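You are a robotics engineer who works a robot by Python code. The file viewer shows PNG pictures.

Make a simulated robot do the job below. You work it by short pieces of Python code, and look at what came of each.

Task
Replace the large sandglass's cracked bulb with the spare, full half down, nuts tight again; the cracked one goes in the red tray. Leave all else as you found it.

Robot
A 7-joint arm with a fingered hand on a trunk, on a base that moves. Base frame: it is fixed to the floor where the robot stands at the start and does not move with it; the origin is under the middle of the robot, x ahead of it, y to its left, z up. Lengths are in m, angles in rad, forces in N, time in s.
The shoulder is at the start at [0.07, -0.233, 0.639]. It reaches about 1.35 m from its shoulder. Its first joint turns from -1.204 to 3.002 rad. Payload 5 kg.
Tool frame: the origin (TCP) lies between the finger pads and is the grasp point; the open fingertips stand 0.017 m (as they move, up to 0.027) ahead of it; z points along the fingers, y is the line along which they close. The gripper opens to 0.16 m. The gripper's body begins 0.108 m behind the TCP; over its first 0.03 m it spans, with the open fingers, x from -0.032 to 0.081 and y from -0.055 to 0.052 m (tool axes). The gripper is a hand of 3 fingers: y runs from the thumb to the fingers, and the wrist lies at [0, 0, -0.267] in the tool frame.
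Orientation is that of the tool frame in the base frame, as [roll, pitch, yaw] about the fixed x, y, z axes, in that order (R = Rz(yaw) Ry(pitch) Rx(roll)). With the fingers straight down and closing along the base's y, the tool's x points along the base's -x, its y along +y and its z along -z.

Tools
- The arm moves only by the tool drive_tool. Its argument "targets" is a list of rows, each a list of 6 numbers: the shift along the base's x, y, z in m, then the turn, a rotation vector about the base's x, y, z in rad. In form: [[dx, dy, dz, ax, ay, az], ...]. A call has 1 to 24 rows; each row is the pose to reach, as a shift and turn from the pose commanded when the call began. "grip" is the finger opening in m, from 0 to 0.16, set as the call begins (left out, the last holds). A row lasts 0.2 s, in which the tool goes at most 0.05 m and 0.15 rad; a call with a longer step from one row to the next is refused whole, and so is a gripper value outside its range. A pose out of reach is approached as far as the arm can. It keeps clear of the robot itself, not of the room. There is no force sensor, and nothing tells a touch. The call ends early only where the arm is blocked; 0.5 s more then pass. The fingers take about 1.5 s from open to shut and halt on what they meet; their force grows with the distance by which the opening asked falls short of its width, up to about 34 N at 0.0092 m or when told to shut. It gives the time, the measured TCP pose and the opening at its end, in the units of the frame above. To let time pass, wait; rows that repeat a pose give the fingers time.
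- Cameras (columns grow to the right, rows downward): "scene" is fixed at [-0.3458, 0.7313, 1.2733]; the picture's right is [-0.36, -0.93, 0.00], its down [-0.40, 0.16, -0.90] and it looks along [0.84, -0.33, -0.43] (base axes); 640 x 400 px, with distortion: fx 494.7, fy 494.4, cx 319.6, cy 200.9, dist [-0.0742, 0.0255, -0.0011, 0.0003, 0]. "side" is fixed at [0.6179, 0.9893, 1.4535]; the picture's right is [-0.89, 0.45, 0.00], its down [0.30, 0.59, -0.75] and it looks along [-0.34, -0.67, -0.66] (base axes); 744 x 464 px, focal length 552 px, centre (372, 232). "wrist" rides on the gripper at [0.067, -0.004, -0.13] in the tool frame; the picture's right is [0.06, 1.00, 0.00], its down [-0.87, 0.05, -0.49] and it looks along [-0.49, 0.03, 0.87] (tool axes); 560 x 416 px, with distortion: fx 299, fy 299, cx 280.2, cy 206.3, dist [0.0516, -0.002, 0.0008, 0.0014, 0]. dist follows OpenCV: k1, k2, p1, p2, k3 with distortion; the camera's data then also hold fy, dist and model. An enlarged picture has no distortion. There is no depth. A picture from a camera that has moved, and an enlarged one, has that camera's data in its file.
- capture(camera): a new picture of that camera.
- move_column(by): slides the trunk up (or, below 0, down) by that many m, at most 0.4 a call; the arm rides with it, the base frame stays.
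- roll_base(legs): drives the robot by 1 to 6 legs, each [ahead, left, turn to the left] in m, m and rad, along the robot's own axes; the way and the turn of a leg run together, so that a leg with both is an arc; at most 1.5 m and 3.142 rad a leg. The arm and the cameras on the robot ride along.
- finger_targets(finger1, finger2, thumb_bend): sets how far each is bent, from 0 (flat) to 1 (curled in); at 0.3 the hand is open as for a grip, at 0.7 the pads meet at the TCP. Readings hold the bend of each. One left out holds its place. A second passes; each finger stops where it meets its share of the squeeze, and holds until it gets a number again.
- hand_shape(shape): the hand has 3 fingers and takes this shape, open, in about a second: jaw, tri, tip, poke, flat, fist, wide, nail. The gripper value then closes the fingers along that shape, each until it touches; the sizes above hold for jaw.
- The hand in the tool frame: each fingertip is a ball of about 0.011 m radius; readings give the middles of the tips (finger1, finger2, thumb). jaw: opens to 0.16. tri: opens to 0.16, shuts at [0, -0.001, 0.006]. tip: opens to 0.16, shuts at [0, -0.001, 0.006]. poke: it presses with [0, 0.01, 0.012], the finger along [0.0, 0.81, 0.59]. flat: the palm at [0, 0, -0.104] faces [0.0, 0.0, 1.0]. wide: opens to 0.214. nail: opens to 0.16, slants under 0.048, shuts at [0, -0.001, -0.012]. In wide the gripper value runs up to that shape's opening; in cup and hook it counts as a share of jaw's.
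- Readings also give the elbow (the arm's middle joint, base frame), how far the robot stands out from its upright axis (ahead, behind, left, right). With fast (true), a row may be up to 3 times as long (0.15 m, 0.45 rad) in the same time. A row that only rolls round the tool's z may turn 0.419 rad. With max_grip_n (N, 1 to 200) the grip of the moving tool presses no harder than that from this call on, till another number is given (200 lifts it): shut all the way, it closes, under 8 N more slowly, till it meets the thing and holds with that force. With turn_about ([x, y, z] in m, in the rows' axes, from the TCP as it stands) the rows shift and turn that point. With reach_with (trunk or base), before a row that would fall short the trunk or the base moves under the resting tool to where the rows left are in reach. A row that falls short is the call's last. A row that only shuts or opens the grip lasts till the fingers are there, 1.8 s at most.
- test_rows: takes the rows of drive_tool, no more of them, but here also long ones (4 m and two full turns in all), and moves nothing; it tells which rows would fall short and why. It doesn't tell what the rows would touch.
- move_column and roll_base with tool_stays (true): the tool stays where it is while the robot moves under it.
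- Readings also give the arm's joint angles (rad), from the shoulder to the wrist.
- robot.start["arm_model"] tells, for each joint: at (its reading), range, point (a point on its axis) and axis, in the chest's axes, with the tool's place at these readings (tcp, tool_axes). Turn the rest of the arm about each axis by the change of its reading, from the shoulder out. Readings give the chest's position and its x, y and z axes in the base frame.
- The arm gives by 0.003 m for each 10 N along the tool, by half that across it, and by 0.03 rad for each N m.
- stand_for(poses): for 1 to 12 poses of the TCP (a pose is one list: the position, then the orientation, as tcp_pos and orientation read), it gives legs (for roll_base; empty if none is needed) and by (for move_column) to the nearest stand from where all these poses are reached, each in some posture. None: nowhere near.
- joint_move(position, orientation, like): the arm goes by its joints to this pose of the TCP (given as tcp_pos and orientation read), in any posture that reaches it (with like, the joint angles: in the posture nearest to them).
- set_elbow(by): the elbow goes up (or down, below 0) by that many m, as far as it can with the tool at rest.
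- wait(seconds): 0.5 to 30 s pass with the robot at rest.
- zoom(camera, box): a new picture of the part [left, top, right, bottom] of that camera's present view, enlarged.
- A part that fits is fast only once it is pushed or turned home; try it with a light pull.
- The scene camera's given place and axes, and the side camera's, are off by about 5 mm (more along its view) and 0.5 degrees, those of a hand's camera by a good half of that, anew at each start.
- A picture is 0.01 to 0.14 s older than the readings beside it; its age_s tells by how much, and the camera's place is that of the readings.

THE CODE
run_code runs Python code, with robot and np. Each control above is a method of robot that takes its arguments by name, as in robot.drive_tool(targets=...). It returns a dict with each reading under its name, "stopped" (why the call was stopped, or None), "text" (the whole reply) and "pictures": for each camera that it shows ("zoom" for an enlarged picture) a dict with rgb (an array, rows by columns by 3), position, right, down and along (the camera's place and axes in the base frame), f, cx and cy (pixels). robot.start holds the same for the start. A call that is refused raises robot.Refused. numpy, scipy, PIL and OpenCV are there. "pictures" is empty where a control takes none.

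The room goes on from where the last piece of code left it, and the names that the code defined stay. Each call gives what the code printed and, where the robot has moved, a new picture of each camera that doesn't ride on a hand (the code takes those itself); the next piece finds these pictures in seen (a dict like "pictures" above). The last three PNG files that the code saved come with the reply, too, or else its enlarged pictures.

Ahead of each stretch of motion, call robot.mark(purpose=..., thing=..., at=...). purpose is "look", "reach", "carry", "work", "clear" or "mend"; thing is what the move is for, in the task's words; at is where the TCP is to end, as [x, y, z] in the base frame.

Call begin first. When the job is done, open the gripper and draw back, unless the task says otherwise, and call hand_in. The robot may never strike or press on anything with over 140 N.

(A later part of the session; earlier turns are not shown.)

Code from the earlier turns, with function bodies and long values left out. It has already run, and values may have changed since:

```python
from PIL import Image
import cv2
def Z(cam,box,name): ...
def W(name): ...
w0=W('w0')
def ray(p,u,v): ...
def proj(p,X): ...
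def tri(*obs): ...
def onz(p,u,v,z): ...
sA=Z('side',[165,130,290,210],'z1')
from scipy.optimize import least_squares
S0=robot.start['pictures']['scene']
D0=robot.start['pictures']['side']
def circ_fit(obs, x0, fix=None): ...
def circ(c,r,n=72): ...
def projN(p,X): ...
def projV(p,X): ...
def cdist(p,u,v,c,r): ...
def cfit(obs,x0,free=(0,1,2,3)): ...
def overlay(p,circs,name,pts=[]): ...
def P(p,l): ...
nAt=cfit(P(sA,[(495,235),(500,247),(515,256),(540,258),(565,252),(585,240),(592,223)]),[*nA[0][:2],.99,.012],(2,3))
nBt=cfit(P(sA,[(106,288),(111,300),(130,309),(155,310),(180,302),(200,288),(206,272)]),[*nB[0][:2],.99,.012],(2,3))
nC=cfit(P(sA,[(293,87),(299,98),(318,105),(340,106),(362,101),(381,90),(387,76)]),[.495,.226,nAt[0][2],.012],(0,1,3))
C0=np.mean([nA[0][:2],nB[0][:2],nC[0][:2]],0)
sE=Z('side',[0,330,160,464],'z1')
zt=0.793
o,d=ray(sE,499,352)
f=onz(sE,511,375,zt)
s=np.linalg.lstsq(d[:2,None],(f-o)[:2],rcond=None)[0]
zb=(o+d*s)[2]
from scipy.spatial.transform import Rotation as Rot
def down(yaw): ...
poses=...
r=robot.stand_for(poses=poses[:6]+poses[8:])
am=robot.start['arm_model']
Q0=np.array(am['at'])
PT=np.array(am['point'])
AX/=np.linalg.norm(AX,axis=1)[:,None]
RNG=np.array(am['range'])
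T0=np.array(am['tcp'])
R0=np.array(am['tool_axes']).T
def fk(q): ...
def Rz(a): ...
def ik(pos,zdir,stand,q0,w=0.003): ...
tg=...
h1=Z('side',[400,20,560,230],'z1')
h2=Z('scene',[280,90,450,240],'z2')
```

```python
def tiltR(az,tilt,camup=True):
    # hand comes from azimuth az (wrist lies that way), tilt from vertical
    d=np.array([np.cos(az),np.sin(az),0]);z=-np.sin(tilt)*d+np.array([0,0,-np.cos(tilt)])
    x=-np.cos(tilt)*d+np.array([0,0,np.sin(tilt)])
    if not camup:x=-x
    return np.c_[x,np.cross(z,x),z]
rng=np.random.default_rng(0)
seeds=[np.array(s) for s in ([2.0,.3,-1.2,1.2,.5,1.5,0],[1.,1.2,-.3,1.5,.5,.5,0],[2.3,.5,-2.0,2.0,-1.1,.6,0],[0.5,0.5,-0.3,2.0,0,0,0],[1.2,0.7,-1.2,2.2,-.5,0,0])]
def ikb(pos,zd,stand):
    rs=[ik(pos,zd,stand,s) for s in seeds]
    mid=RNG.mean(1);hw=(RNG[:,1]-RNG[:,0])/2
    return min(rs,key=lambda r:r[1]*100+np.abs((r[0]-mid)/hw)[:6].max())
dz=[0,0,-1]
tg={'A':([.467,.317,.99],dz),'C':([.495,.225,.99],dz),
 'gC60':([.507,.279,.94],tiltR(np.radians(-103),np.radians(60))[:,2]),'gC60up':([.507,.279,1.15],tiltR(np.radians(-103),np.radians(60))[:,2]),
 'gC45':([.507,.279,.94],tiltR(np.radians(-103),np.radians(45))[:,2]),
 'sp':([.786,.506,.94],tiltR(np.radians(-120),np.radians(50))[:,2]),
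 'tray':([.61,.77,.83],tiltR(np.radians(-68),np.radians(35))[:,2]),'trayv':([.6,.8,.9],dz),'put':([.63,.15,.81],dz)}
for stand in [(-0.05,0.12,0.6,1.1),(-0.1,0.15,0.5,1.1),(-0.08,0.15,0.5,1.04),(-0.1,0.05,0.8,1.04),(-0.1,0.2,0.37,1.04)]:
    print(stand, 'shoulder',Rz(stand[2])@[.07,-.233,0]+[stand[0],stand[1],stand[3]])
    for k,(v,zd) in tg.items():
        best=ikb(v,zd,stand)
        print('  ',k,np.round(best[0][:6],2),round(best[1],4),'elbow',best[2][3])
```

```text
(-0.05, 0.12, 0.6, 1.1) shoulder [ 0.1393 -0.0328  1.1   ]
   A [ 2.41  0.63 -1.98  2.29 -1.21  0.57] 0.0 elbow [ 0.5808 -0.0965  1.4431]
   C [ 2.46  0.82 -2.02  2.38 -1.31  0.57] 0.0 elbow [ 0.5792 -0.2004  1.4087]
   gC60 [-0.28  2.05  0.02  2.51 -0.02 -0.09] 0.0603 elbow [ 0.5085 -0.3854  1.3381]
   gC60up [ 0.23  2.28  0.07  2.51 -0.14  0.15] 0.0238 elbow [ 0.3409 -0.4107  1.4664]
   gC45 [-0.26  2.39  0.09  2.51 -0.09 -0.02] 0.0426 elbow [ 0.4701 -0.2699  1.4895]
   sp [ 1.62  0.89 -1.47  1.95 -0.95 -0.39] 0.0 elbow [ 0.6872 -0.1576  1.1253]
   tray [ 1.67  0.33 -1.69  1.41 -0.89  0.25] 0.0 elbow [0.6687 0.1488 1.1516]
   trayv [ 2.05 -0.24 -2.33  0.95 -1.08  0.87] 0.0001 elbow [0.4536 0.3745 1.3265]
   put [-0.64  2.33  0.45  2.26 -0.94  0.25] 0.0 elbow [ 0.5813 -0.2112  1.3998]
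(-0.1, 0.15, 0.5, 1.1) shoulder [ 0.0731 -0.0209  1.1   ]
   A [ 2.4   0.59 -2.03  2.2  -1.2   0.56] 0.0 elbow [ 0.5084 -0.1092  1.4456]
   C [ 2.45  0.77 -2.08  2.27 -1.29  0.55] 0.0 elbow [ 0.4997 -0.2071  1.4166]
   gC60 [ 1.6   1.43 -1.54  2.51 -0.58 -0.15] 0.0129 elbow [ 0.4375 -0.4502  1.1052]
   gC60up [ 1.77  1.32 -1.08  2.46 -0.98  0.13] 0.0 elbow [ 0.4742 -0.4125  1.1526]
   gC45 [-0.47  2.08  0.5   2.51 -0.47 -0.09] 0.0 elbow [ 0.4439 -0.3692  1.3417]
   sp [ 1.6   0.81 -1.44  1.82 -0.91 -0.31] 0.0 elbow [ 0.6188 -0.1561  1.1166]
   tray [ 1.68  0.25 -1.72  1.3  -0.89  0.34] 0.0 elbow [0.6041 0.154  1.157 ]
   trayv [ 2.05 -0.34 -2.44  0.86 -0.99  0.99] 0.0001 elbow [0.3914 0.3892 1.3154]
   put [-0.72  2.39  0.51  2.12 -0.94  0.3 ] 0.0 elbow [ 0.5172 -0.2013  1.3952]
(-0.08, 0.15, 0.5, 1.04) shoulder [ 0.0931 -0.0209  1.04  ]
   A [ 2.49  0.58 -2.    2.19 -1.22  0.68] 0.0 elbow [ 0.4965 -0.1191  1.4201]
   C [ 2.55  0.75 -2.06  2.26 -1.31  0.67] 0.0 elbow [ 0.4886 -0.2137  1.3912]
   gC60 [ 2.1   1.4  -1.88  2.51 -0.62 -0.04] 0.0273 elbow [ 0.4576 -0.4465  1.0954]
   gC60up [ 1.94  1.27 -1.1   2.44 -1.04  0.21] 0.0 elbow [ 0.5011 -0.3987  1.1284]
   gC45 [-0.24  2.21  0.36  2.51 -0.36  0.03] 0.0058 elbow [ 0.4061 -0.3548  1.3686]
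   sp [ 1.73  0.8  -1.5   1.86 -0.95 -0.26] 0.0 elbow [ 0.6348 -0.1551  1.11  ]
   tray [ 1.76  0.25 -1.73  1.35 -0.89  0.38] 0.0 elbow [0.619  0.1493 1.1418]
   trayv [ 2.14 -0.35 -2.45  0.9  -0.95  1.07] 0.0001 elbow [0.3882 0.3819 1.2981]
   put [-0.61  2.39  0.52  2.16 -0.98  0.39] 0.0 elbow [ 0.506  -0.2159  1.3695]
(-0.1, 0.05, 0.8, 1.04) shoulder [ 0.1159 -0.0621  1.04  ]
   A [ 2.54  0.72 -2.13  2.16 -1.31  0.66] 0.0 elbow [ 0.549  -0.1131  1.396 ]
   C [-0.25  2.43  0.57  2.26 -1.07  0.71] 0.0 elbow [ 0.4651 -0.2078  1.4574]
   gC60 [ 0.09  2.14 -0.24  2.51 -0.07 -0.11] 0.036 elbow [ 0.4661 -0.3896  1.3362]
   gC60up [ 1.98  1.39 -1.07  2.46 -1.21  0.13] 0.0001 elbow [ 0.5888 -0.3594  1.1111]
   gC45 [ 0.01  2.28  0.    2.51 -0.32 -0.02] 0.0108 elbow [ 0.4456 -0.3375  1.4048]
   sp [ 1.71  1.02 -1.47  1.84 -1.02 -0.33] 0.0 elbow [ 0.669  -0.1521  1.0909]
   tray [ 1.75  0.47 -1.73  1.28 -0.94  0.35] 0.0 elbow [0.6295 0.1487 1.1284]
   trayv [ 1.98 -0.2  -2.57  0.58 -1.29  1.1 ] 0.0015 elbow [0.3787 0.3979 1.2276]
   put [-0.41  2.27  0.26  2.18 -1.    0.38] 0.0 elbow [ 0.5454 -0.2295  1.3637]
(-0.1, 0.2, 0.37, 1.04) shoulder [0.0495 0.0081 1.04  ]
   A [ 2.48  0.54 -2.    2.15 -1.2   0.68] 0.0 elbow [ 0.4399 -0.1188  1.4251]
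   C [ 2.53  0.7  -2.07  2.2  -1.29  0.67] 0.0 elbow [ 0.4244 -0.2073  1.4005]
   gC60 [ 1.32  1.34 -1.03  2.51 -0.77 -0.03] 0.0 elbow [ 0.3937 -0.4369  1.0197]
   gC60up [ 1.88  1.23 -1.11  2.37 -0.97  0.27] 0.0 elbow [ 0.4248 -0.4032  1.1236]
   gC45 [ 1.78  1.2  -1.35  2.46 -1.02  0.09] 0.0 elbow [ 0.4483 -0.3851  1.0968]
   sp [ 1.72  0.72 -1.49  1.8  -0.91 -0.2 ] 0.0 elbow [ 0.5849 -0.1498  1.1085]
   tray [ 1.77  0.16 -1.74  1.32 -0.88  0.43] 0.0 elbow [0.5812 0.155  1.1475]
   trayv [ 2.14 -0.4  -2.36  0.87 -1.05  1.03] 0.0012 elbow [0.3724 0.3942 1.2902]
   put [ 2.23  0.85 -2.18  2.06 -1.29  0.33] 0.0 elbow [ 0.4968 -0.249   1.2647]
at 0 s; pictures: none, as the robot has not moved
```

```python
tg={'A':([.467,.317,.99],dz),'C':([.495,.225,.99],dz),
 'gC45':([.507,.279,.94],tiltR(np.radians(-103),np.radians(45))[:,2]),'gC45up':([.507,.279,1.16],tiltR(np.radians(-103),np.radians(45))[:,2]),
 'sp':([.786,.506,.94],tiltR(np.radians(-130),np.radians(45))[:,2]),
 'tray':([.62,.76,.83],tiltR(np.radians(-68),np.radians(45))[:,2]),'trayup':([.62,.76,1.0],tiltR(np.radians(-68),np.radians(45))[:,2]),'put':([.63,.15,.81],dz),'put2':([.68,.3,.81],dz)}
for stand in [(-0.15,0.15,0.5,1.04),(-0.15,0.2,0.4,1.04),(-0.12,0.15,0.5,1.04),(-0.1,0.15,0.5,1.25),(-0.16,0.12,0.6,1.04)]:
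    print(stand, 'shoulder',Rz(stand[2])@[.07,-.233,0]+[stand[0],stand[1],stand[3]])
    for k,(v,zd) in tg.items():
        best=ikb(v,zd,stand)
        print('  ',k,np.round(best[0][:6],2),round(best[1],4),'elbow',best[2][3])
b1=Z('side',[300,150,560,400],'z1')
```

```text
(-0.15, 0.15, 0.5, 1.04) shoulder [ 0.0231 -0.0209  1.04  ]
   A [ 2.49  0.58 -2.1   2.07 -1.24  0.67] 0.0 elbow [ 0.4294 -0.1182  1.4172]
   C [ 2.55  0.73 -2.17  2.12 -1.32  0.65] 0.0 elbow [ 0.421  -0.2063  1.3925]
   gC45 [ 1.75  1.25 -1.34  2.39 -1.06  0.06] 0.0 elbow [ 0.4527 -0.3819  1.0857]
   gC45up [ 2.22  1.13 -1.43  2.18 -1.21  0.39] 0.0 elbow [ 0.4461 -0.3512  1.2102]
   sp [ 1.83  0.71 -1.62  1.68 -1.02 -0.24] 0.0 elbow [ 0.5669 -0.1098  1.1528]
   tray [ 1.66  0.33 -1.64  1.23 -0.83  0.45] 0.0 elbow [0.5672 0.1116 1.0874]
   trayup [ 1.88  0.3  -1.7   1.19 -0.85  0.62] 0.0 elbow [0.5428 0.1154 1.2054]
   put [-0.66  2.42  0.5   2.   -0.98  0.43] 0.0 elbow [ 0.4497 -0.198   1.362 ]
   put2 [ 2.15  0.62 -2.23  1.72 -1.21  0.42] 0.0 elbow [ 0.5257 -0.0897  1.2832]
(-0.15, 0.2, 0.4, 1.04) shoulder [0.0052 0.0127 1.04  ]
   A [ 2.48  0.56 -2.08  2.08 -1.22  0.67] 0.0 elbow [ 0.4004 -0.1146  1.42  ]
   C [ 2.54  0.71 -2.16  2.12 -1.31  0.65] 0.0 elbow [ 0.3858 -0.1987  1.3968]
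   gC45 [ 1.73  1.23 -1.34  2.36 -1.03  0.11] 0.0 elbow [ 0.4058 -0.3802  1.0851]
   gC45up [ 2.2   1.11 -1.42  2.17 -1.17  0.44] 0.0 elbow [ 0.4011 -0.3498  1.2098]
   sp [ 1.82  0.67 -1.61  1.69 -0.99 -0.21] 0.0 elbow [ 0.5431 -0.1058  1.1536]
   tray [ 1.67  0.28 -1.65  1.27 -0.82  0.47] 0.0 elbow [0.5554 0.115  1.0915]
   trayup [ 1.89  0.26 -1.69  1.22 -0.84  0.65] 0.0 elbow [0.5305 0.1187 1.2096]
   put [ 2.22  0.86 -2.22  1.95 -1.3   0.33] 0.0 elbow [ 0.46   -0.2363  1.2589]
   put2 [ 2.15  0.57 -2.22  1.71 -1.19  0.43] 0.0 elbow [ 0.5018 -0.0783  1.2881]
(-0.12, 0.15, 0.5, 1.04) shoulder [ 0.0531 -0.0209  1.04  ]
   A [ 2.49  0.58 -2.06  2.12 -1.23  0.67] 0.0 elbow [ 0.458  -0.1198  1.4183]
   C [ 2.55  0.74 -2.12  2.18 -1.32  0.66] 0.0 elbow [ 0.4497 -0.2107  1.3917]
   gC45 [ 1.77  1.25 -1.34  2.45 -1.06  0.04] 0.0 elbow [ 0.4822 -0.3818  1.0909]
   gC45up [ 2.23  1.13 -1.4   2.24 -1.21  0.4 ] 0.0 elbow [ 0.4735 -0.3526  1.2139]
   sp [ 1.85  0.72 -1.64  1.75 -1.03 -0.26] 0.0 elbow [ 0.5944 -0.1134  1.1616]
   tray [ 1.65  0.34 -1.62  1.31 -0.83  0.39] 0.0 elbow [0.5994 0.1037 1.0838]
   trayup [ 1.88  0.32 -1.67  1.27 -0.85  0.57] 0.0 elbow [0.5758 0.1061 1.2034]
   put [-0.64  2.4   0.51  2.07 -0.98  0.41] 0.0 elbow [ 0.4735 -0.2066  1.3653]
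   put2 [ 2.16  0.63 -2.21  1.79 -1.21  0.4 ] 0.0 elbow [ 0.5531 -0.0981  1.286 ]
(-0.1, 0.15, 0.5, 1.25) shoulder [ 0.0731 -0.0209  1.25  ]
   A [ 2.15  0.59 -2.07  2.26 -1.15  0.28] 0.0 elbow [ 0.573  -0.0714  1.5032]
   C [ 2.18  0.79 -2.1   2.33 -1.23  0.25] 0.0 elbow [ 0.5631 -0.1803  1.4762]
   gC45 [ 1.12  1.27 -1.21  2.47 -0.84 -0.33] 0.0 elbow [ 0.4867 -0.3954  1.1763]
   gC45up [-0.34  2.08  0.56  2.49 -0.55  0.05] 0.0 elbow [ 0.4154 -0.3837  1.5119]
   sp [ 1.42  0.74 -1.46  1.8  -0.91 -0.54] 0.0 elbow [ 0.6227 -0.1223  1.1886]
   tray [ 1.36  0.32 -1.54  1.26 -0.79  0.22] 0.0 elbow [0.6079 0.1106 1.1383]
   trayup [ 1.59  0.35 -1.6   1.36 -0.82  0.33] 0.0 elbow [0.6217 0.1007 1.2624]
   put [ 1.79  0.97 -2.06  2.04 -1.24 -0.03] 0.0 elbow [ 0.5836 -0.2501  1.3088]
   put2 [ 1.8   0.67 -2.1   1.79 -1.16  0.1 ] 0.0 elbow [ 0.6244 -0.0893  1.3373]
(-0.16, 0.12, 0.6, 1.04) shoulder [ 0.0293 -0.0328  1.04  ]
   A [ 2.51  0.63 -2.15  2.06 -1.27  0.66] 0.0 elbow [ 0.4455 -0.1196  1.409 ]
   C [ 2.58  0.79 -2.21  2.12 -1.36  0.64] 0.0 elbow [ 0.4412 -0.2092  1.3809]
   gC45 [ 1.72  1.32 -1.3   2.39 -1.09  0.04] 0.0 elbow [ 0.4722 -0.3784  1.0763]
   gC45up [-0.09  2.11  0.64  2.21 -0.73  0.45] 0.0 elbow [ 0.3408 -0.3889  1.3461]
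   sp [ 1.82  0.79 -1.61  1.68 -1.04 -0.26] 0.0 elbow [ 0.5764 -0.1102  1.1452]
   tray [ 1.66  0.41 -1.63  1.22 -0.84  0.44] 0.0 elbow [0.5709 0.1109 1.0838]
   trayup [ 1.88  0.37 -1.71  1.17 -0.87  0.61] 0.0 elbow [0.5472 0.1152 1.2011]
   put [-0.6   2.37  0.41  2.01 -0.98  0.43] 0.0 elbow [ 0.4593 -0.203   1.3612]
   put2 [ 2.17  0.7  -2.25  1.71 -1.24  0.4 ] 0.0 elbow [ 0.5373 -0.096   1.2735]
at 0 s; pictures: z1.png
```

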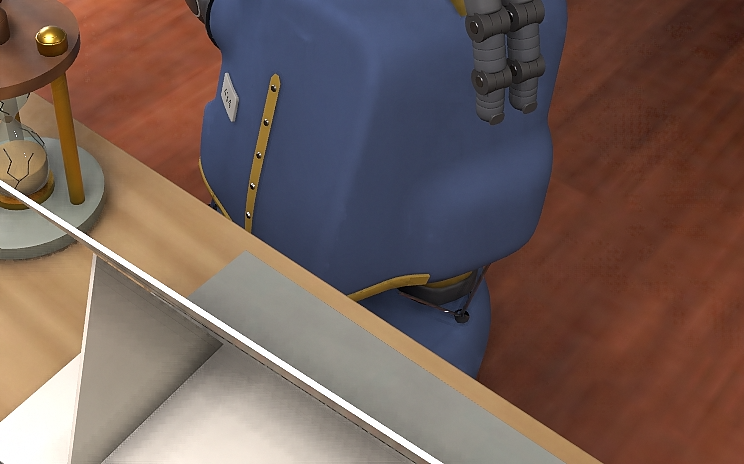

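```python
def show(r):
    for k in ('stopped','time_s','tcp_pos','orientation','width','fingertips','joint angles','elbow','chest position','robot x, y, heading'):
        print(k,r.get(k))
robot.mark(purpose='reach',thing='first nut of the large sandglass',at=[0.467,0.317,0.99])
r=robot.move_column(by=0.4);print(r['stopped'])
r=robot.roll_base(legs=[[-0.10,0.21,0.42]],tool_stays=True);show(r);last=r
w1=W('w1')
```

```text
the arm was blocked (arm near the robot's body); the commanded pose is now the measured one
stopped None
time_s 6.6
tcp_pos [0.1921, 0.4376, 1.0104]
orientation [3.139, -0.004, 3.137]
width 0.16
fingertips [[0.0147, 0.0902, 0.0057], [-0.0152, 0.09, 0.0067], [0.0, -0.0916, 0.0047]]
joint angles [2.96, 0.141, -2.234, 1.546, 1.477, 1.801, -1.929]
elbow [0.1544, -0.0015, 1.2088]
chest position [-0.1355, 0.1817, 0.6628]
robot x, y, heading [-0.1362, 0.1809, 0.412]
at 7 s; pictures: scene, side, w1.png
```

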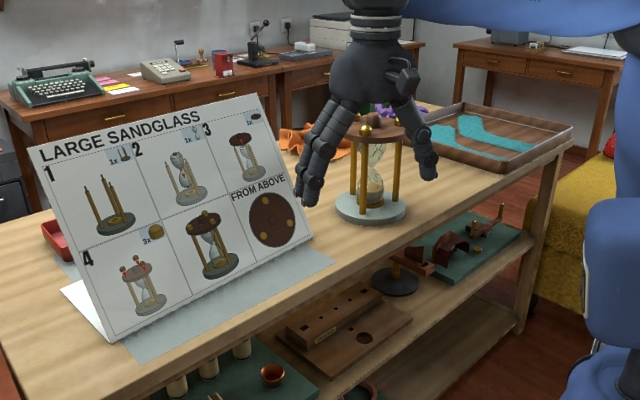

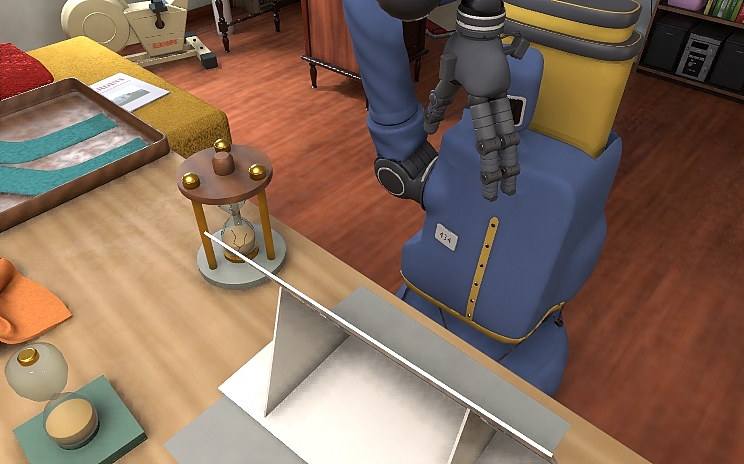

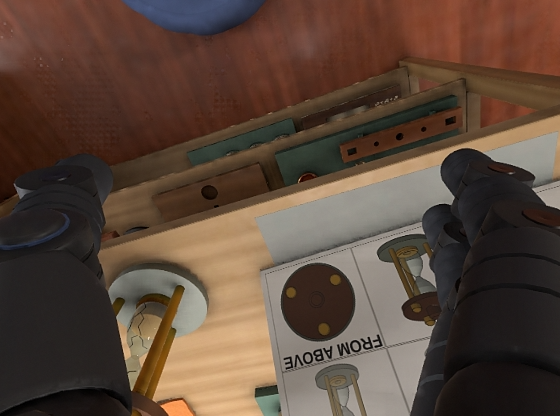

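```python
print(last['text'])
for rows in ([[0.05,-0.05,0.09,0,0,0],[0.275,-0.12,0.09,0,0,0]],[[0.05,-0.05,0.09,0,0,-1.0],[0.275,-0.12,0.09,0,0,-2.9],]):
    print(robot.test_rows(targets=rows)['text'])
st=(-0.1355,0.1817,0.412,0.663)
for p in ([.467,.317,1.10],[.40,.30,1.10],[.467,.317,.99]):
    b=ik(p,dz,st,np.array(last['joint angles']));print(np.round(b[0],2),b[1],b[2][3])
```

```text
time_s: 6.6
tcp_pos: [0.1921, 0.4376, 1.0104]
orientation: [3.139, -0.004, 3.137]
width: 0.16
shape: jaw
bend: [0.3, 0.3, 0.3]
fingertips: [[0.0147, 0.0902, 0.0057], [-0.0152, 0.09, 0.0067], [0.0, -0.0916, 0.0047]]
joint angles: [2.96, 0.141, -2.234, 1.546, 1.477, 1.801, -1.929]
elbow: [0.1544, -0.0015, 1.2088]
trunk travel left (down, up): [-0.053, 0.887]
robot x, y, heading: [-0.1362, 0.1809, 0.412]
stands out: [0.542, 0.28, 0.28, 0.376]
chest position: [-0.1355, 0.1817, 0.6628]
chest axes: [[0.9167, 0.3996, -0.0023], [-0.3996, 0.9167, 0.0017], [0.0028, -0.0007, 1.0]]
every row is in reach
fingertips at the last pose, as now bent (base frame): [[0.452, 0.408, 1.095], [0.482, 0.408, 1.095], [0.466, 0.226, 1.096]]
every row is in reach
fingertips at the last pose, as now bent (base frame): [[0.502, 0.234, 1.095], [0.473, 0.227, 1.095], [0.445, 0.407, 1.096]]
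Traceback (most recent call last):
  File "code14", line 7, in <module>
    b=ik(p,dz,st,np.array(last['joint angles']));print(np.round(b[0],2),b[1],b[2][3])
  File "code9", line 19, in ik
    r=least_squares(f,q0[:6],bounds=(RNG[:6,0],RNG[:6,1]))
ValueError: Initial guess is outside of provided bounds
at 7 s; pictures: scene, side
```

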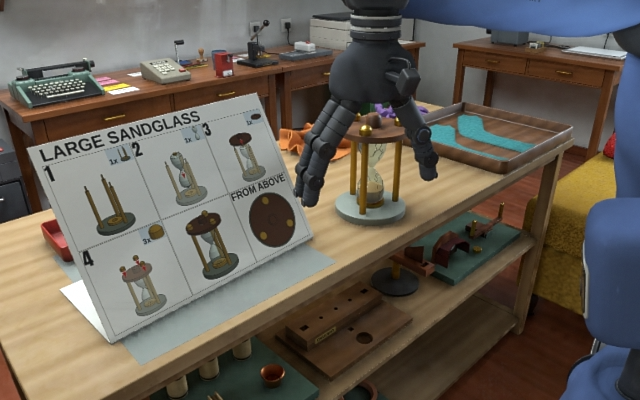

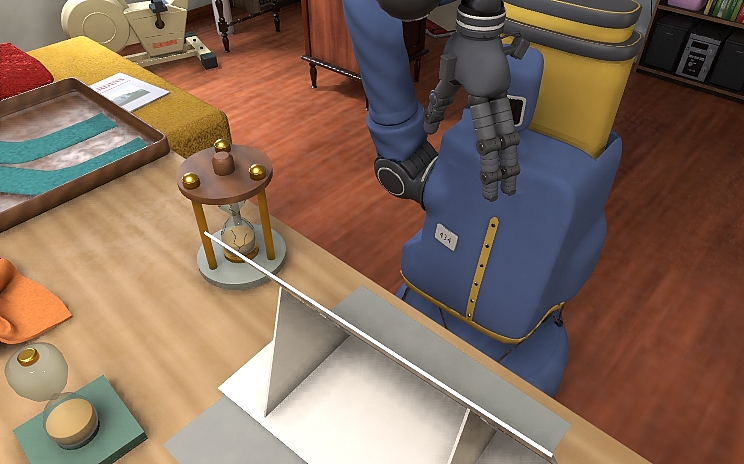

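```python
q=np.array(last['joint angles']);t,R,_,_=fk(q);Rc=np.array(last['chest axes']).T
print(Rc@t+last['chest position'],last['tcp_pos'])
r=robot.move_column(by=0.38);show(r);last=r
w1=W('w1')
```

```text
[0.1905 0.437  1.0108] [0.1921, 0.4376, 1.0104]
stopped None
time_s 11.7
tcp_pos [0.1935, 0.4367, 1.3886]
orientation [3.141, -0.004, 3.137]
width 0.16
fingertips [[0.0147, 0.0902, 0.0057], [-0.0152, 0.09, 0.0067], [0.0, -0.0916, 0.0047]]
joint angles [2.96, 0.141, -2.234, 1.548, 1.482, 1.801, -1.923]
elbow [0.1543, 0.0016, 1.5905]
chest position [-0.1327, 0.1803, 1.0423]
robot x, y, heading [-0.1362, 0.1808, 0.411]
at 12 s; pictures: scene, side, w1.png
```

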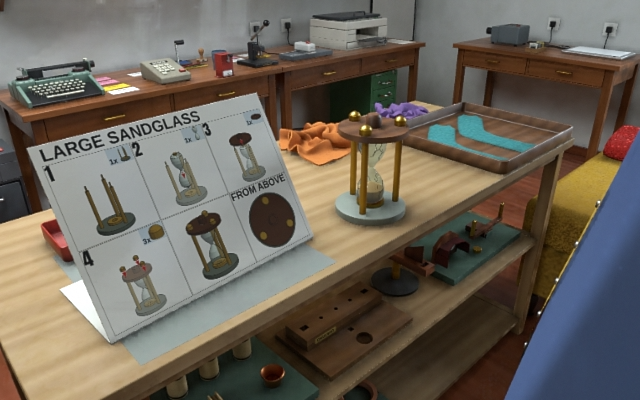

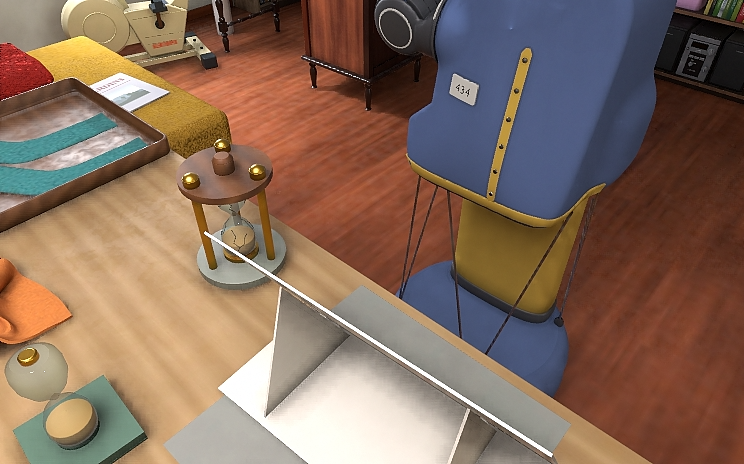

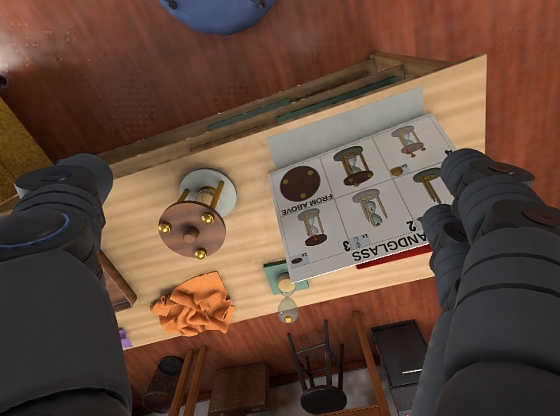

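```python
c1=Z('scene',[320,100,427,167],'z1')
c2=Z('scene',[320,135,427,202],'z2')
wz1=Z('wrist',[140,160,270,270],'z3')
wz1b=robot.zoom(camera='wrist',box=[250,230,450,340])['pictures']['zoom']
```

```text
at 12 s; pictures: z1.png, z2.png, z3.png
```

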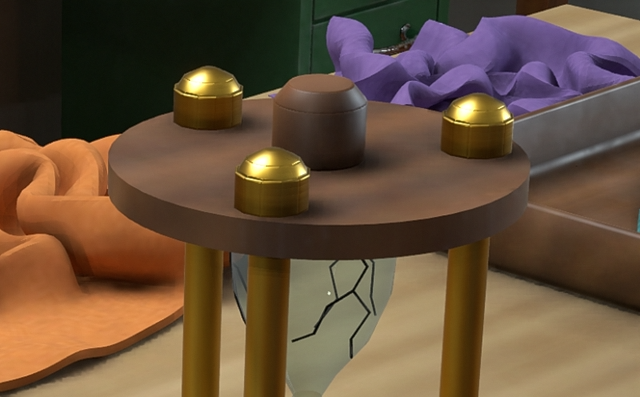

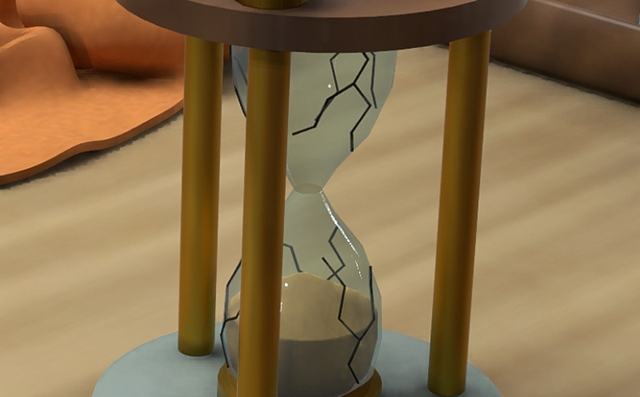

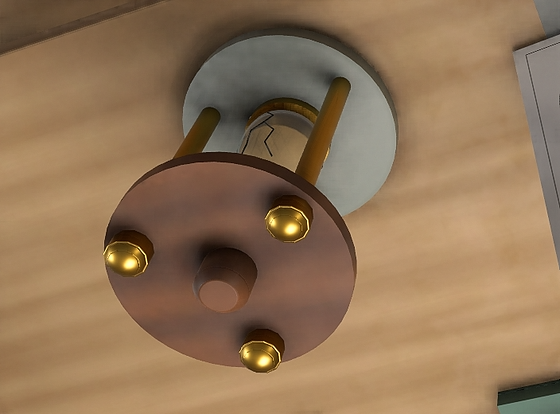

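```python
print('knob top',tri((sA,337.5,148.5),(c1,320,82),(wz1,219,296)))
print('scene+side',tri((sA,337.5,148.5),(c1,320,82)))
print('wrist on z',onz(wz1,219,296,1.003))
def zon(p,u,v,xy):
    o,d=ray(p,u,v); s=np.linalg.lstsq(d[:2,None],np.array(xy)-o[:2],rcond=None)[0][0]; X=o+s*d; return X,np.linalg.norm(X[:2]-xy)
print('nut A apex',zon(c1,272,148,[.4673,.3166]),'rim',zon(c1,272,173,[.4673,.3166]),'foot',zon(c1,272,206,[.4673,.3166]))
print('neck',zon(c2,307,189,C0))
for u,v in [(395,60),(388,100),(370,135),(345,160),(323,189),(350,230),(372,270),(381,320),(378,360)]:
    print(zon(c2,u,v,C0))
def stand_of(r):
    ca=np.array(r['chest axes']);cp=r['chest position'];return (cp[0],cp[1],np.arctan2(ca[0,1],ca[0,0]),cp[2])
ST=stand_of(last);print(ST)
def fkw(q,st=None):
    st=st or ST;Rb=Rz(st[2]);t,R,pts,_=fk(q);o=np.array([st[0],st[1],st[3]]);return Rb@t+o,Rb@R,pts@Rb.T+o
b=ik([.467,.317,1.08],dz,ST,np.array([2.48,.56,-2.08,2.08,-1.22,.67,0]));qh=b[0].copy();qh[6]=2.7
t,R,_=fkw(qh);print(qh,t,Rot.from_matrix(R).as_euler('xyz'))
q=np.array(last['joint angles'])
for s in np.linspace(0,1,11):
    t,R,pts=fkw(q+(qh-q)*s);print(round(s,1),t,R[:,2],pts[3])
```

```text
knob top (array([0.5072, 0.2721, 1.0018]), [0.0026, 0.0094, 0.0101])
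scene+side (array([0.508 , 0.282 , 1.0052]), [0.0001, 0.0001])
wrist on z [0.5021 0.2634 1.003 ]
nut A apex (array([0.4685, 0.319 , 0.9975]), np.float64(0.002681937023111774)) rim (array([0.4684, 0.3187, 0.9891]), np.float64(0.002346117220370841)) foot (array([0.4682, 0.3183, 0.978 ]), np.float64(0.0018988799767467677))
neck (array([0.5086, 0.2809, 0.8912]), np.float64(0.0027635611788591535))
(array([0.4949, 0.2565, 0.9405]), np.float64(0.02523827627764857))
(array([0.4957, 0.2578, 0.9258]), np.float64(0.023679631320420884))
(array([0.4985, 0.2625, 0.9126]), np.float64(0.018191150773596808))
(array([0.5025, 0.2697, 0.9028]), np.float64(0.01000065876788255))
(array([0.506 , 0.2759, 0.8915]), np.float64(0.0028496897129448415))
(array([0.501 , 0.267 , 0.8764]), np.float64(0.013107516092972166))
(array([0.4967, 0.2595, 0.8615]), np.float64(0.02168343304153354))
(array([0.4945, 0.2559, 0.8423]), np.float64(0.025954055433272526))
(array([0.4946, 0.256 , 0.8264]), np.float64(0.02576661713491297))
(-0.1327, 0.1803, np.float64(0.4109846278736887), 1.0423)
[ 2.6192  0.4983 -2.1008  1.9957 -1.2432  0.83    2.7   ] [0.4671 0.317  1.08  ] [ 3.1416 -0.0001  2.2398]
0.0 [0.192  0.4353 1.3902] [ 0.0011  0.0007 -1.    ] [ 0.1566 -0.0026  1.5898]
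0.1 [0.1802 0.4435 1.3747] [-0.1615 -0.0195 -0.9867] [ 0.1807 -0.0135  1.5833]
0.2 [0.1782 0.4598 1.3596] [-0.2987  0.0055 -0.9543] [ 0.2044 -0.0246  1.5756]
0.3 [0.1884 0.4798 1.3413] [-0.3947  0.0645 -0.9165] [ 0.2275 -0.0358  1.5667]
0.4 [0.2118 0.4981 1.3168] [-0.4409  0.1408 -0.8864] [ 0.2499 -0.0471  1.5566]
0.5 [0.2468 0.509  1.2848] [-0.4365  0.2147 -0.8737] [ 0.2717 -0.0586  1.5454]
0.6 [0.2906 0.507  1.2452] [-0.3875  0.2663 -0.8826] [ 0.2926 -0.0703  1.5331]
0.7 [0.339  0.4879 1.2005] [-0.305   0.2786 -0.9107] [ 0.3127 -0.082   1.5199]
0.8 [0.3874 0.4495 1.1545] [-0.2032  0.2399 -0.9493] [ 0.3318 -0.094   1.5056]
0.9 [0.4313 0.3916 1.1124] [-0.0972  0.1458 -0.9845] [ 0.3499 -0.1062  1.4905]
1.0 [0.4671 0.317  1.08  ] [-0.      0.0001 -1.    ] [ 0.367  -0.1185  1.4746]
at 12 s; pictures: none, as the robot has not moved
```

```python
def pose(r): return np.array(r['tcp_pos']),Rot.from_euler('xyz',r['orientation']).as_matrix()
def tips(r):
    t,R=pose(r);return np.array(r['fingertips'])@R.T+t
def ov_tips(p,r,name,extra=[]):
    im=np.ascontiguousarray(p['rgb'].copy())
    for x in tips(r):
        u,v=proj(p,x);rad=p['f']*0.011/((x-p['position'])@p['along'])
        cv2.circle(im,(int(u*16),int(v*16)),int(rad*16),(0,255,0),1,cv2.LINE_AA,4)
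    for c,rr in extra:
        cv2.polylines(im,[np.round(projV(p,circ(c,rr))*16).astype(np.int32)],True,(0,255,255),1,cv2.LINE_AA,4)
    Image.fromarray(im).save(name+'.png')
ov_tips(h1,robot.start,'z1');ov_tips(h2,robot.start,'z2');ov_tips(w0,robot.start,'z3',[((*C0,.808),.0747)])
Image.open('z3.png').resize((1120,832),Image.LANCZOS).save('z3.png')
```

```text
at 12 s; pictures: z1.png, z2.png, z3.png
```

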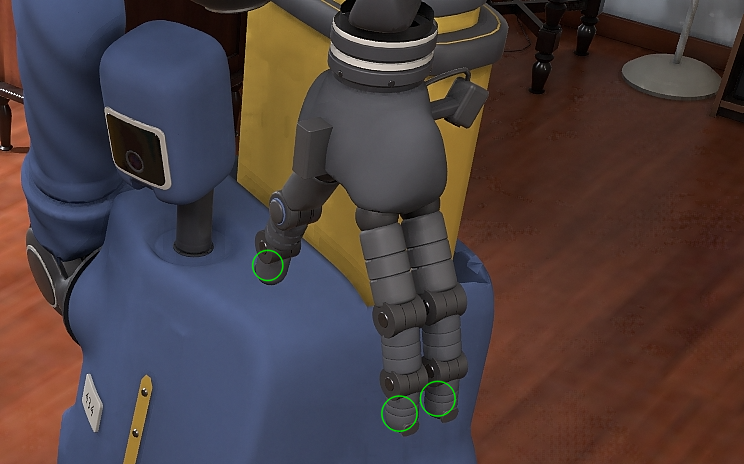

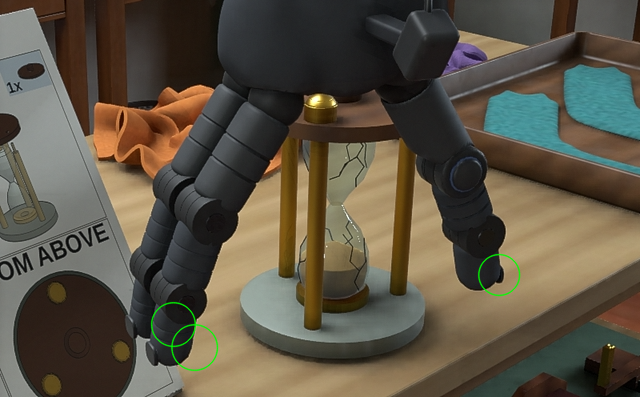

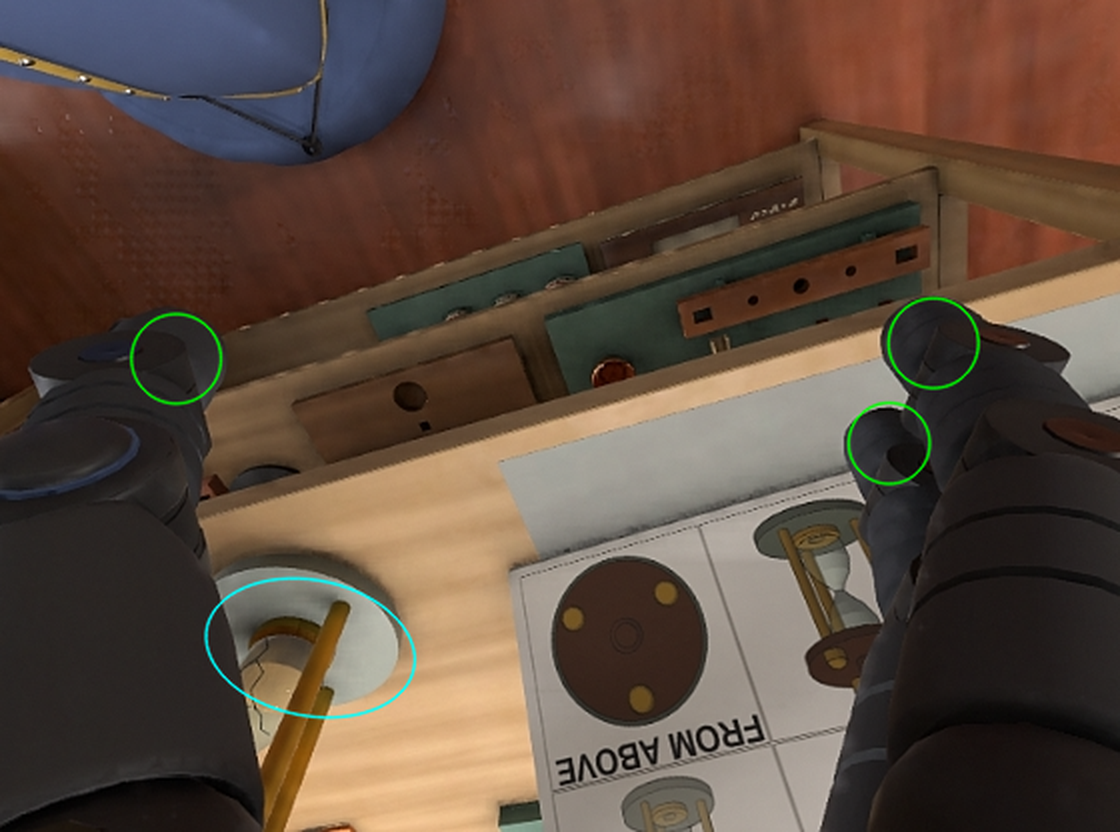

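```python
LOG=[]
def snap(r,tag):
    d={'r':r,'tag':tag}
    d['w']=robot.capture(camera='wrist')['pictures']['wrist'];LOG.append(d);return d
robot.mark(purpose='reach',thing='first nut of the large sandglass',at=[0.463,0.302,0.995])
r=robot.joint_move(position=[0.463,0.302,1.085],orientation=[np.pi,0,2.2],like=[2.6,0.5,-2.1,2.0,-1.24,0.83,2.75]);show(r);last=r
w2=W('w2');r2=r
sd2=Z('side',[160,20,320,220],'z1')
sc2=Z('scene',[300,20,450,170],'z2')
```

```text
stopped None
time_s 20.2
tcp_pos [0.4623, 0.3012, 1.0846]
orientation [-3.141, -0.006, 2.198]
width 0.1601
fingertips [[0.0147, 0.0902, 0.0057], [-0.0152, 0.09, 0.0067], [0.0, -0.0916, 0.0047]]
joint angles [2.641, 0.524, -2.096, 2.016, -1.26, 0.838, 2.733]
elbow [0.3561, -0.1341, 1.4745]
chest position [-0.1323, 0.1795, 1.0417]
robot x, y, heading [-0.1362, 0.1808, 0.411]
at 20 s; pictures: scene, side, w2.png, z1.png, z2.png
```

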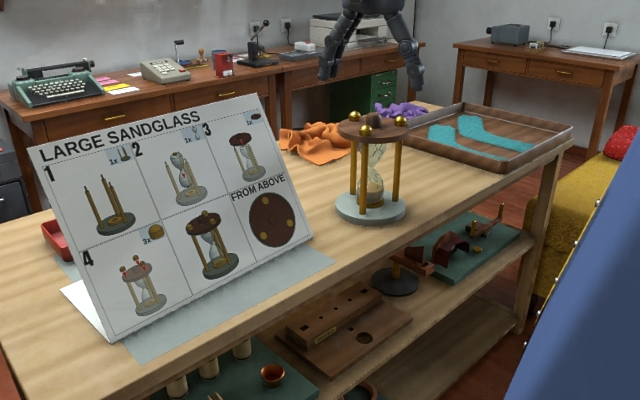

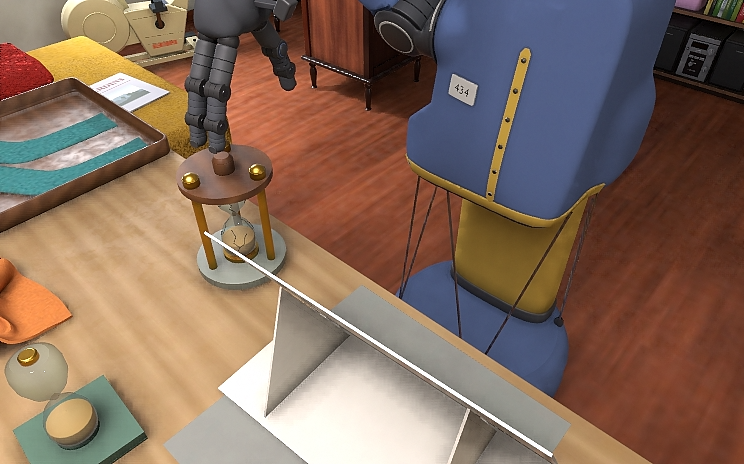

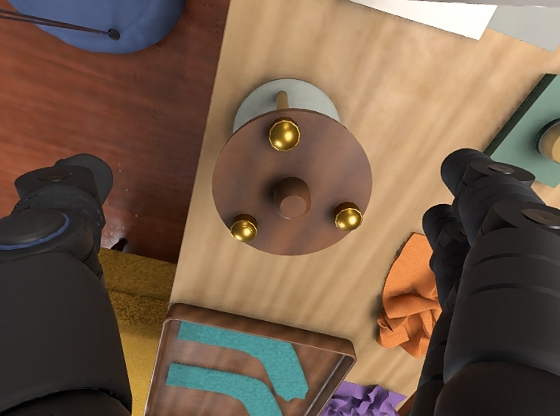

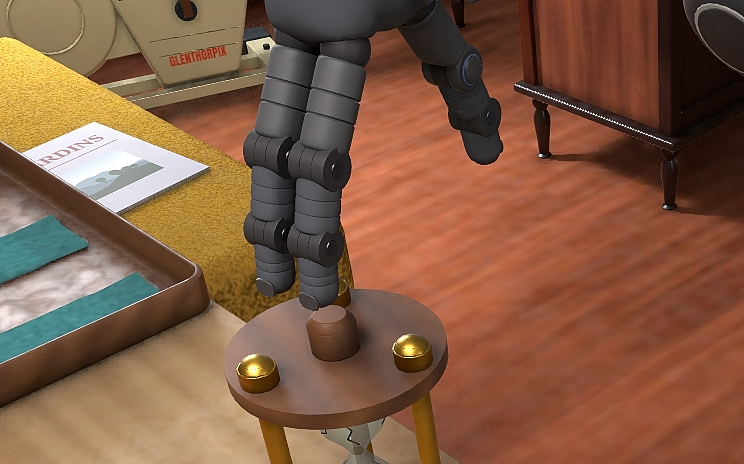

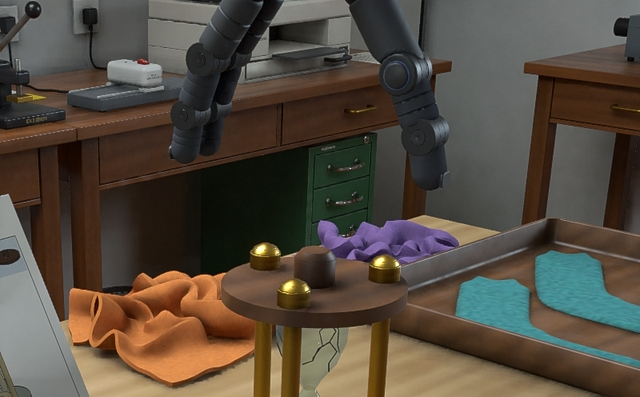

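```python
wz2=Z('wrist',[200,105,385,265],'z1')
sd2b=Z('side',[180,70,304,165],'z2')
sc2b=Z('scene',[312,50,432,125],'z3')
ov_tips(sd2b,r2,'z2');ov_tips(sc2b,r2,'z3')
print(tips(r2))
t,R=pose(r2);print('cam in tool',R.T@(w2['position']-t),R.T@w2['right'],R.T@w2['down'],R.T@w2['along'])
t,R=pose(robot.start);print('cam in tool',R.T@(w0['position']-t),R.T@w0['right'],R.T@w0['down'],R.T@w0['along'])
```

```text
[[0.5267 0.3661 1.0789]
 [0.5441 0.3417 1.0778]
 [0.3881 0.2475 1.08  ]]
cam in tool [ 0.0662 -0.0044 -0.1298] [0.0622 0.9981 0.0004] [-0.8681  0.0543 -0.4933] [-0.4924  0.0304  0.8698]
cam in tool [ 0.0664 -0.0025 -0.1293] [0.0615 0.9982 0.0017] [-0.8685  0.0543 -0.4927] [-0.4919  0.0289  0.8702]
at 20 s; pictures: z1.png, z2.png, z3.png
```

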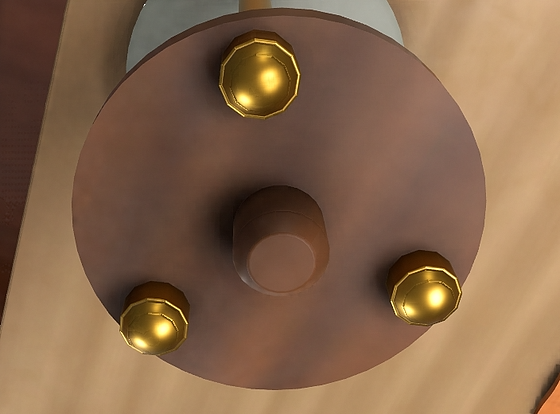

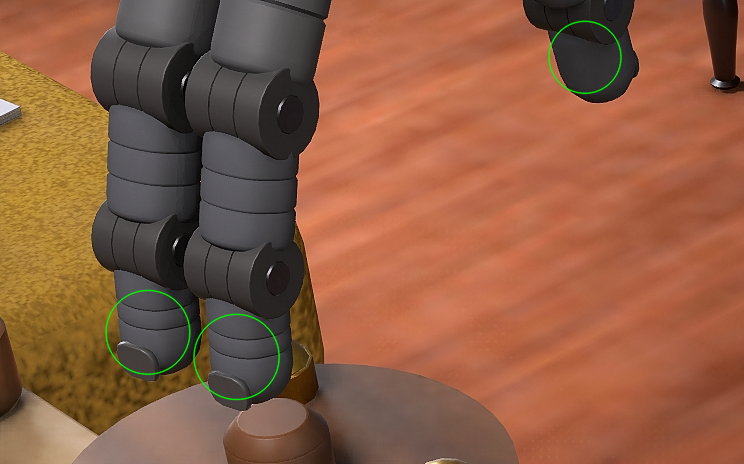

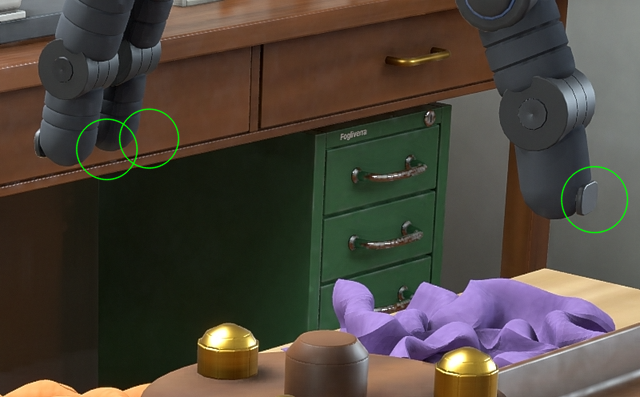

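```python
def corr(p,c):
    # c: 6 params, shift and turn in the camera's own axes
    Rm=np.c_[p['right'],p['down'],p['along']];U,_,Vt=np.linalg.svd(Rm);Rm=U@Vt
    Rn=Rm@Rot.from_rotvec(c[3:]).as_matrix()
    q=dict(p);q['position']=np.array(p['position'])+Rm@c[:3];q['right'],q['down'],q['along']=Rn.T;return q
def camof(p):
    if np.allclose(p['position'],S0['position'],atol=1e-3):return 'scene'
    if np.allclose(p['position'],D0['position'],atol=1e-3):return 'side'
    return 'wrist'
# observations: (pic,u,v,kind,key,sigma_px)
SN={'s0':robot.start,'s2':r2}
OBS=[]
def tipobs(p,sn,l,s):
    for i,uv in enumerate(l):
        if uv: OBS.append((p,*uv,'tip',(sn,i),s,sn))
tipobs(sd2b,'s2',[(250,363),(159,334),(593,67)],3)
tipobs(sc2b,'s2',[(69,137),(117,124),(550,186)],3)
tipobs(h1,'s0',[(441,403),(402,418),(270,271)],2)
tipobs(h2,'s0',[(169,343),None,(477,270)],2.5)
tipobs(w0,'s0',[(464.5,171.5),(443,221.5),(90,179)],1.5)
def ptobs(p,sn,d,s):
    for k,uv in d.items(): OBS.append((p,*uv,'pt',k,s,sn))
ptobs(sA,None,{'A':proj(sA,nAt[0][:3]),'B':proj(sA,nBt[0][:3]),'C':proj(sA,nC[0][:3]),'K':(337.5,148.5)},1)
ptobs(c1,None,{'A':(272,173),'B':(208,91),'C':(477,116),'K':(320,82)},1.5)
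ptobs(wz2,'s2',{'A':(259,78),'B':(426,295),'C':(154,326),'K':(281,263)},1)
ptobs(wz1,'s1',{'A':(287,223),'B':(260,356),'C':(125,257),'K':(219,296)},1)
def model(g):
    cx,cy,a,zr,Rn,zk=g
    m={k:np.array([cx+Rn*np.cos(a+d),cy+Rn*np.sin(a+d),zr]) for k,d in (('A',0),('B',-2*np.pi/3),('C',2*np.pi/3))}
    m['K']=np.array([cx,cy,zr+zk]);return m
def BA(verbose=True):
    sns=sorted({o[6] for o in OBS if o[6]});n=len(sns)
    free=sorted({o[4] for o in OBS if o[3]=='free'})
    def un(x):
        return {'scene':x[:6],'side':x[6:12],'wrist':x[12:18]},x[18:24],{s:x[24+9*i:33+9*i] for i,s in enumerate(sns)},{k:x[24+9*n+3*i:27+9*n+3*i] for i,k in enumerate(free)}
    def res(x):
        cs,g,no,fr=un(x);m=model(g);out=[]
        for p,u,v,kind,key,s,sn in OBS:
            cam=camof(p);c=cs[cam].copy()
            if cam=='wrist' and kind!='tip':c=c+no[sn][:6]
            if kind=='tip':
                if cam=='wrist':
                    Xt=np.array(SN[key[0]]['fingertips'][key[1]]);q=dict(p);q.update(position=np.array([.067,-.004,-.13]),right=np.array([.0618,.9981,.001]),down=np.array([-.8683,.0543,-.493]),along=np.array([-.4921,.0297,.870]))
                    out+=list((proj(corr(q,c),Xt)-[u,v])/s);continue
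                X=tips(SN[key[0]])[key[1]]+no[sn][6:]
            elif kind=='free': X=fr[key]
            else: X=m[key]
            out+=list((proj(corr(p,c),X)-[u,v])/s)
        for k in('scene','side'):out+=list(cs[k]/[.005,.005,.008,.009,.009,.009])
        out+=list(cs['wrist']/[.003,.003,.004,.005,.005,.005])
        for s in sns:out+=list(no[s]/[.0006,.0006,.0006,.0015,.0015,.0015,.0007,.0007,.0007])
        return np.array(out)
    f0=[tri(*[(o[0],o[1],o[2]) for o in OBS if o[3]=='free' and o[4]==k])[0] for k in free]
    x0=np.r_[np.zeros(18),.503,.27,2.38,.988,.055,.014,np.zeros(9*n),np.ravel(f0)]
    r=least_squares(res,x0,x_scale=1e-3);cov=np.linalg.inv(r.jac.T@r.jac);sd=np.sqrt(np.diag(cov))
    cs,g,no,fr=un(r.x)
    if verbose:
        print('chi2',2*r.cost,'n',2*len(OBS));print(cs);print('g',g,'sd',sd[18:24]);print(model(g));print(fr)
        print(np.round(r.fun[:2*len(OBS)],1))
    return cs,g,no,fr
CS,G,NO,FR=BA()
```

```text
chi2 29.173046611676774 n 60
{'scene': array([ 0.0073, -0.0016, -0.0024, -0.0065,  0.0064,  0.0047]), 'side': array([-0.0007, -0.0009, -0.0028,  0.0018, -0.0015, -0.0033]), 'wrist': array([ 0.0005, -0.0002, -0.0004, -0.0028,  0.0046, -0.0004])}
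g [0.5078 0.265  2.3916 0.9832 0.0562 0.0146] sd [0.0007 0.0007 0.0031 0.0008 0.0002 0.0003]
{'A': array([0.4667, 0.3034, 0.9832]), 'B': array([0.5616, 0.2815, 0.9832]), 'C': array([0.4952, 0.2103, 0.9832]), 'K': array([0.5078, 0.265 , 0.9978])}
{}
[-0.8 -0.2  0.2  1.2  0.6 -0.7 -0.2 -0.2 -2.   0.5  1.1 -0.1 -0.6  0.2
 -0.2  0.1  0.3 -0.6  0.8 -0.2 -0.7 -0.6 -0.   0.  -0.3 -0.4 -0.6 -0.
  0.7 -0.1 -0.3 -0.3 -0.4  1.1  0.1 -0.8  0.2 -0.6 -0.1 -1.2 -0.1  1.
  0.5  1.   0.3  0.4  0.   0.4 -0.5 -0.4  0.4 -0.4  0.5 -0.2  0.4 -0.2
  0.3  1.  -0.9 -0.5]
at 20 s; pictures: none, as the robot has not moved
```

```python
def Rdown(yaw): return Rot.from_euler('xyz',[np.pi,0,yaw]).as_matrix()
CMD={'p':np.array([0.463,0.302,1.085]),'R':Rdown(2.2),'yaw':2.2}
def send(poses,**kw):
    """poses: list of (p,R), each one row"""
    global last
    r=None
    for i in range(0,len(poses),24):
        ch=poses[i:i+24]
        rows=[[*map(float,p-CMD['p']),*map(float,Rot.from_matrix(R@CMD['R'].T).as_rotvec())] for p,R in ch]
        r=robot.drive_tool(targets=rows,**kw);last=r
        if r['stopped']:
            print('STOPPED',r['stopped']);CMD['p'],CMD['R']=pose(r);return r
        CMD['p'],CMD['R']=np.array(ch[-1][0]),ch[-1][1]
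    return r
def seg(p0,R0_,p1,R1,n=None,dp=0.04,da=0.13,ease=True):
    rv=Rot.from_matrix(R1@R0_.T).as_rotvec();k=1.5 if ease else 1
    n=n or max(1,int(np.ceil(k*max(np.linalg.norm(np.array(p1)-p0)/dp,np.linalg.norm(rv)/da))))
    out=[]
    for i in range(1,n+1):
        s=i/n; s=s*s*(3-2*s) if ease else s
        out.append((p0+(np.array(p1)-p0)*s,Rot.from_rotvec(rv*s).as_matrix()@R0_))
    return out
def go(p,R=None,n=None,dp=0.04,da=0.13,ease=True,**kw):
    return send(seg(CMD['p'],CMD['R'],np.array(p,float),CMD['R'] if R is None else R,n,dp,da,ease),**kw)
def brief(r):
    print('t',r['time_s'],'tcp',r['tcp_pos'],'cmd',CMD['p'],'ori',r['orientation'],'w',r['width'],'tips',r['fingertips'],'q',r['joint angles'],r['stopped'] or '')
M=model(G)
R_=Rdown(2.12);CMD['yaw']=2.12
r=go(M['A']*[1,1,0]+[0,0,1.022]-R_@[0,0.002,0],R_,n=8,grip=0.032);brief(r);r3=r
w3=W('w3')
wz3=Z('wrist',[190,110,390,310],'z1')
sd3=Z('side',[190,105,314,200],'z2')
sc3=Z('scene',[312,80,419,147],'z3')
```

```text
t 22.3 tcp [0.4662, 0.303, 1.0206] cmd [0.465  0.3023 1.022 ] ori [-3.137, -0.001, 2.121] w 0.0443 tips [[0.0151, 0.0284, 0.007], [-0.015, 0.0283, 0.0069], [-0.0001, -0.0397, 0.0045]] q [2.555, 0.546, -2.089, 2.086, -1.215, 0.733, 2.883]
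at 22 s; pictures: scene, side, z1.png, z2.png, z3.png
```

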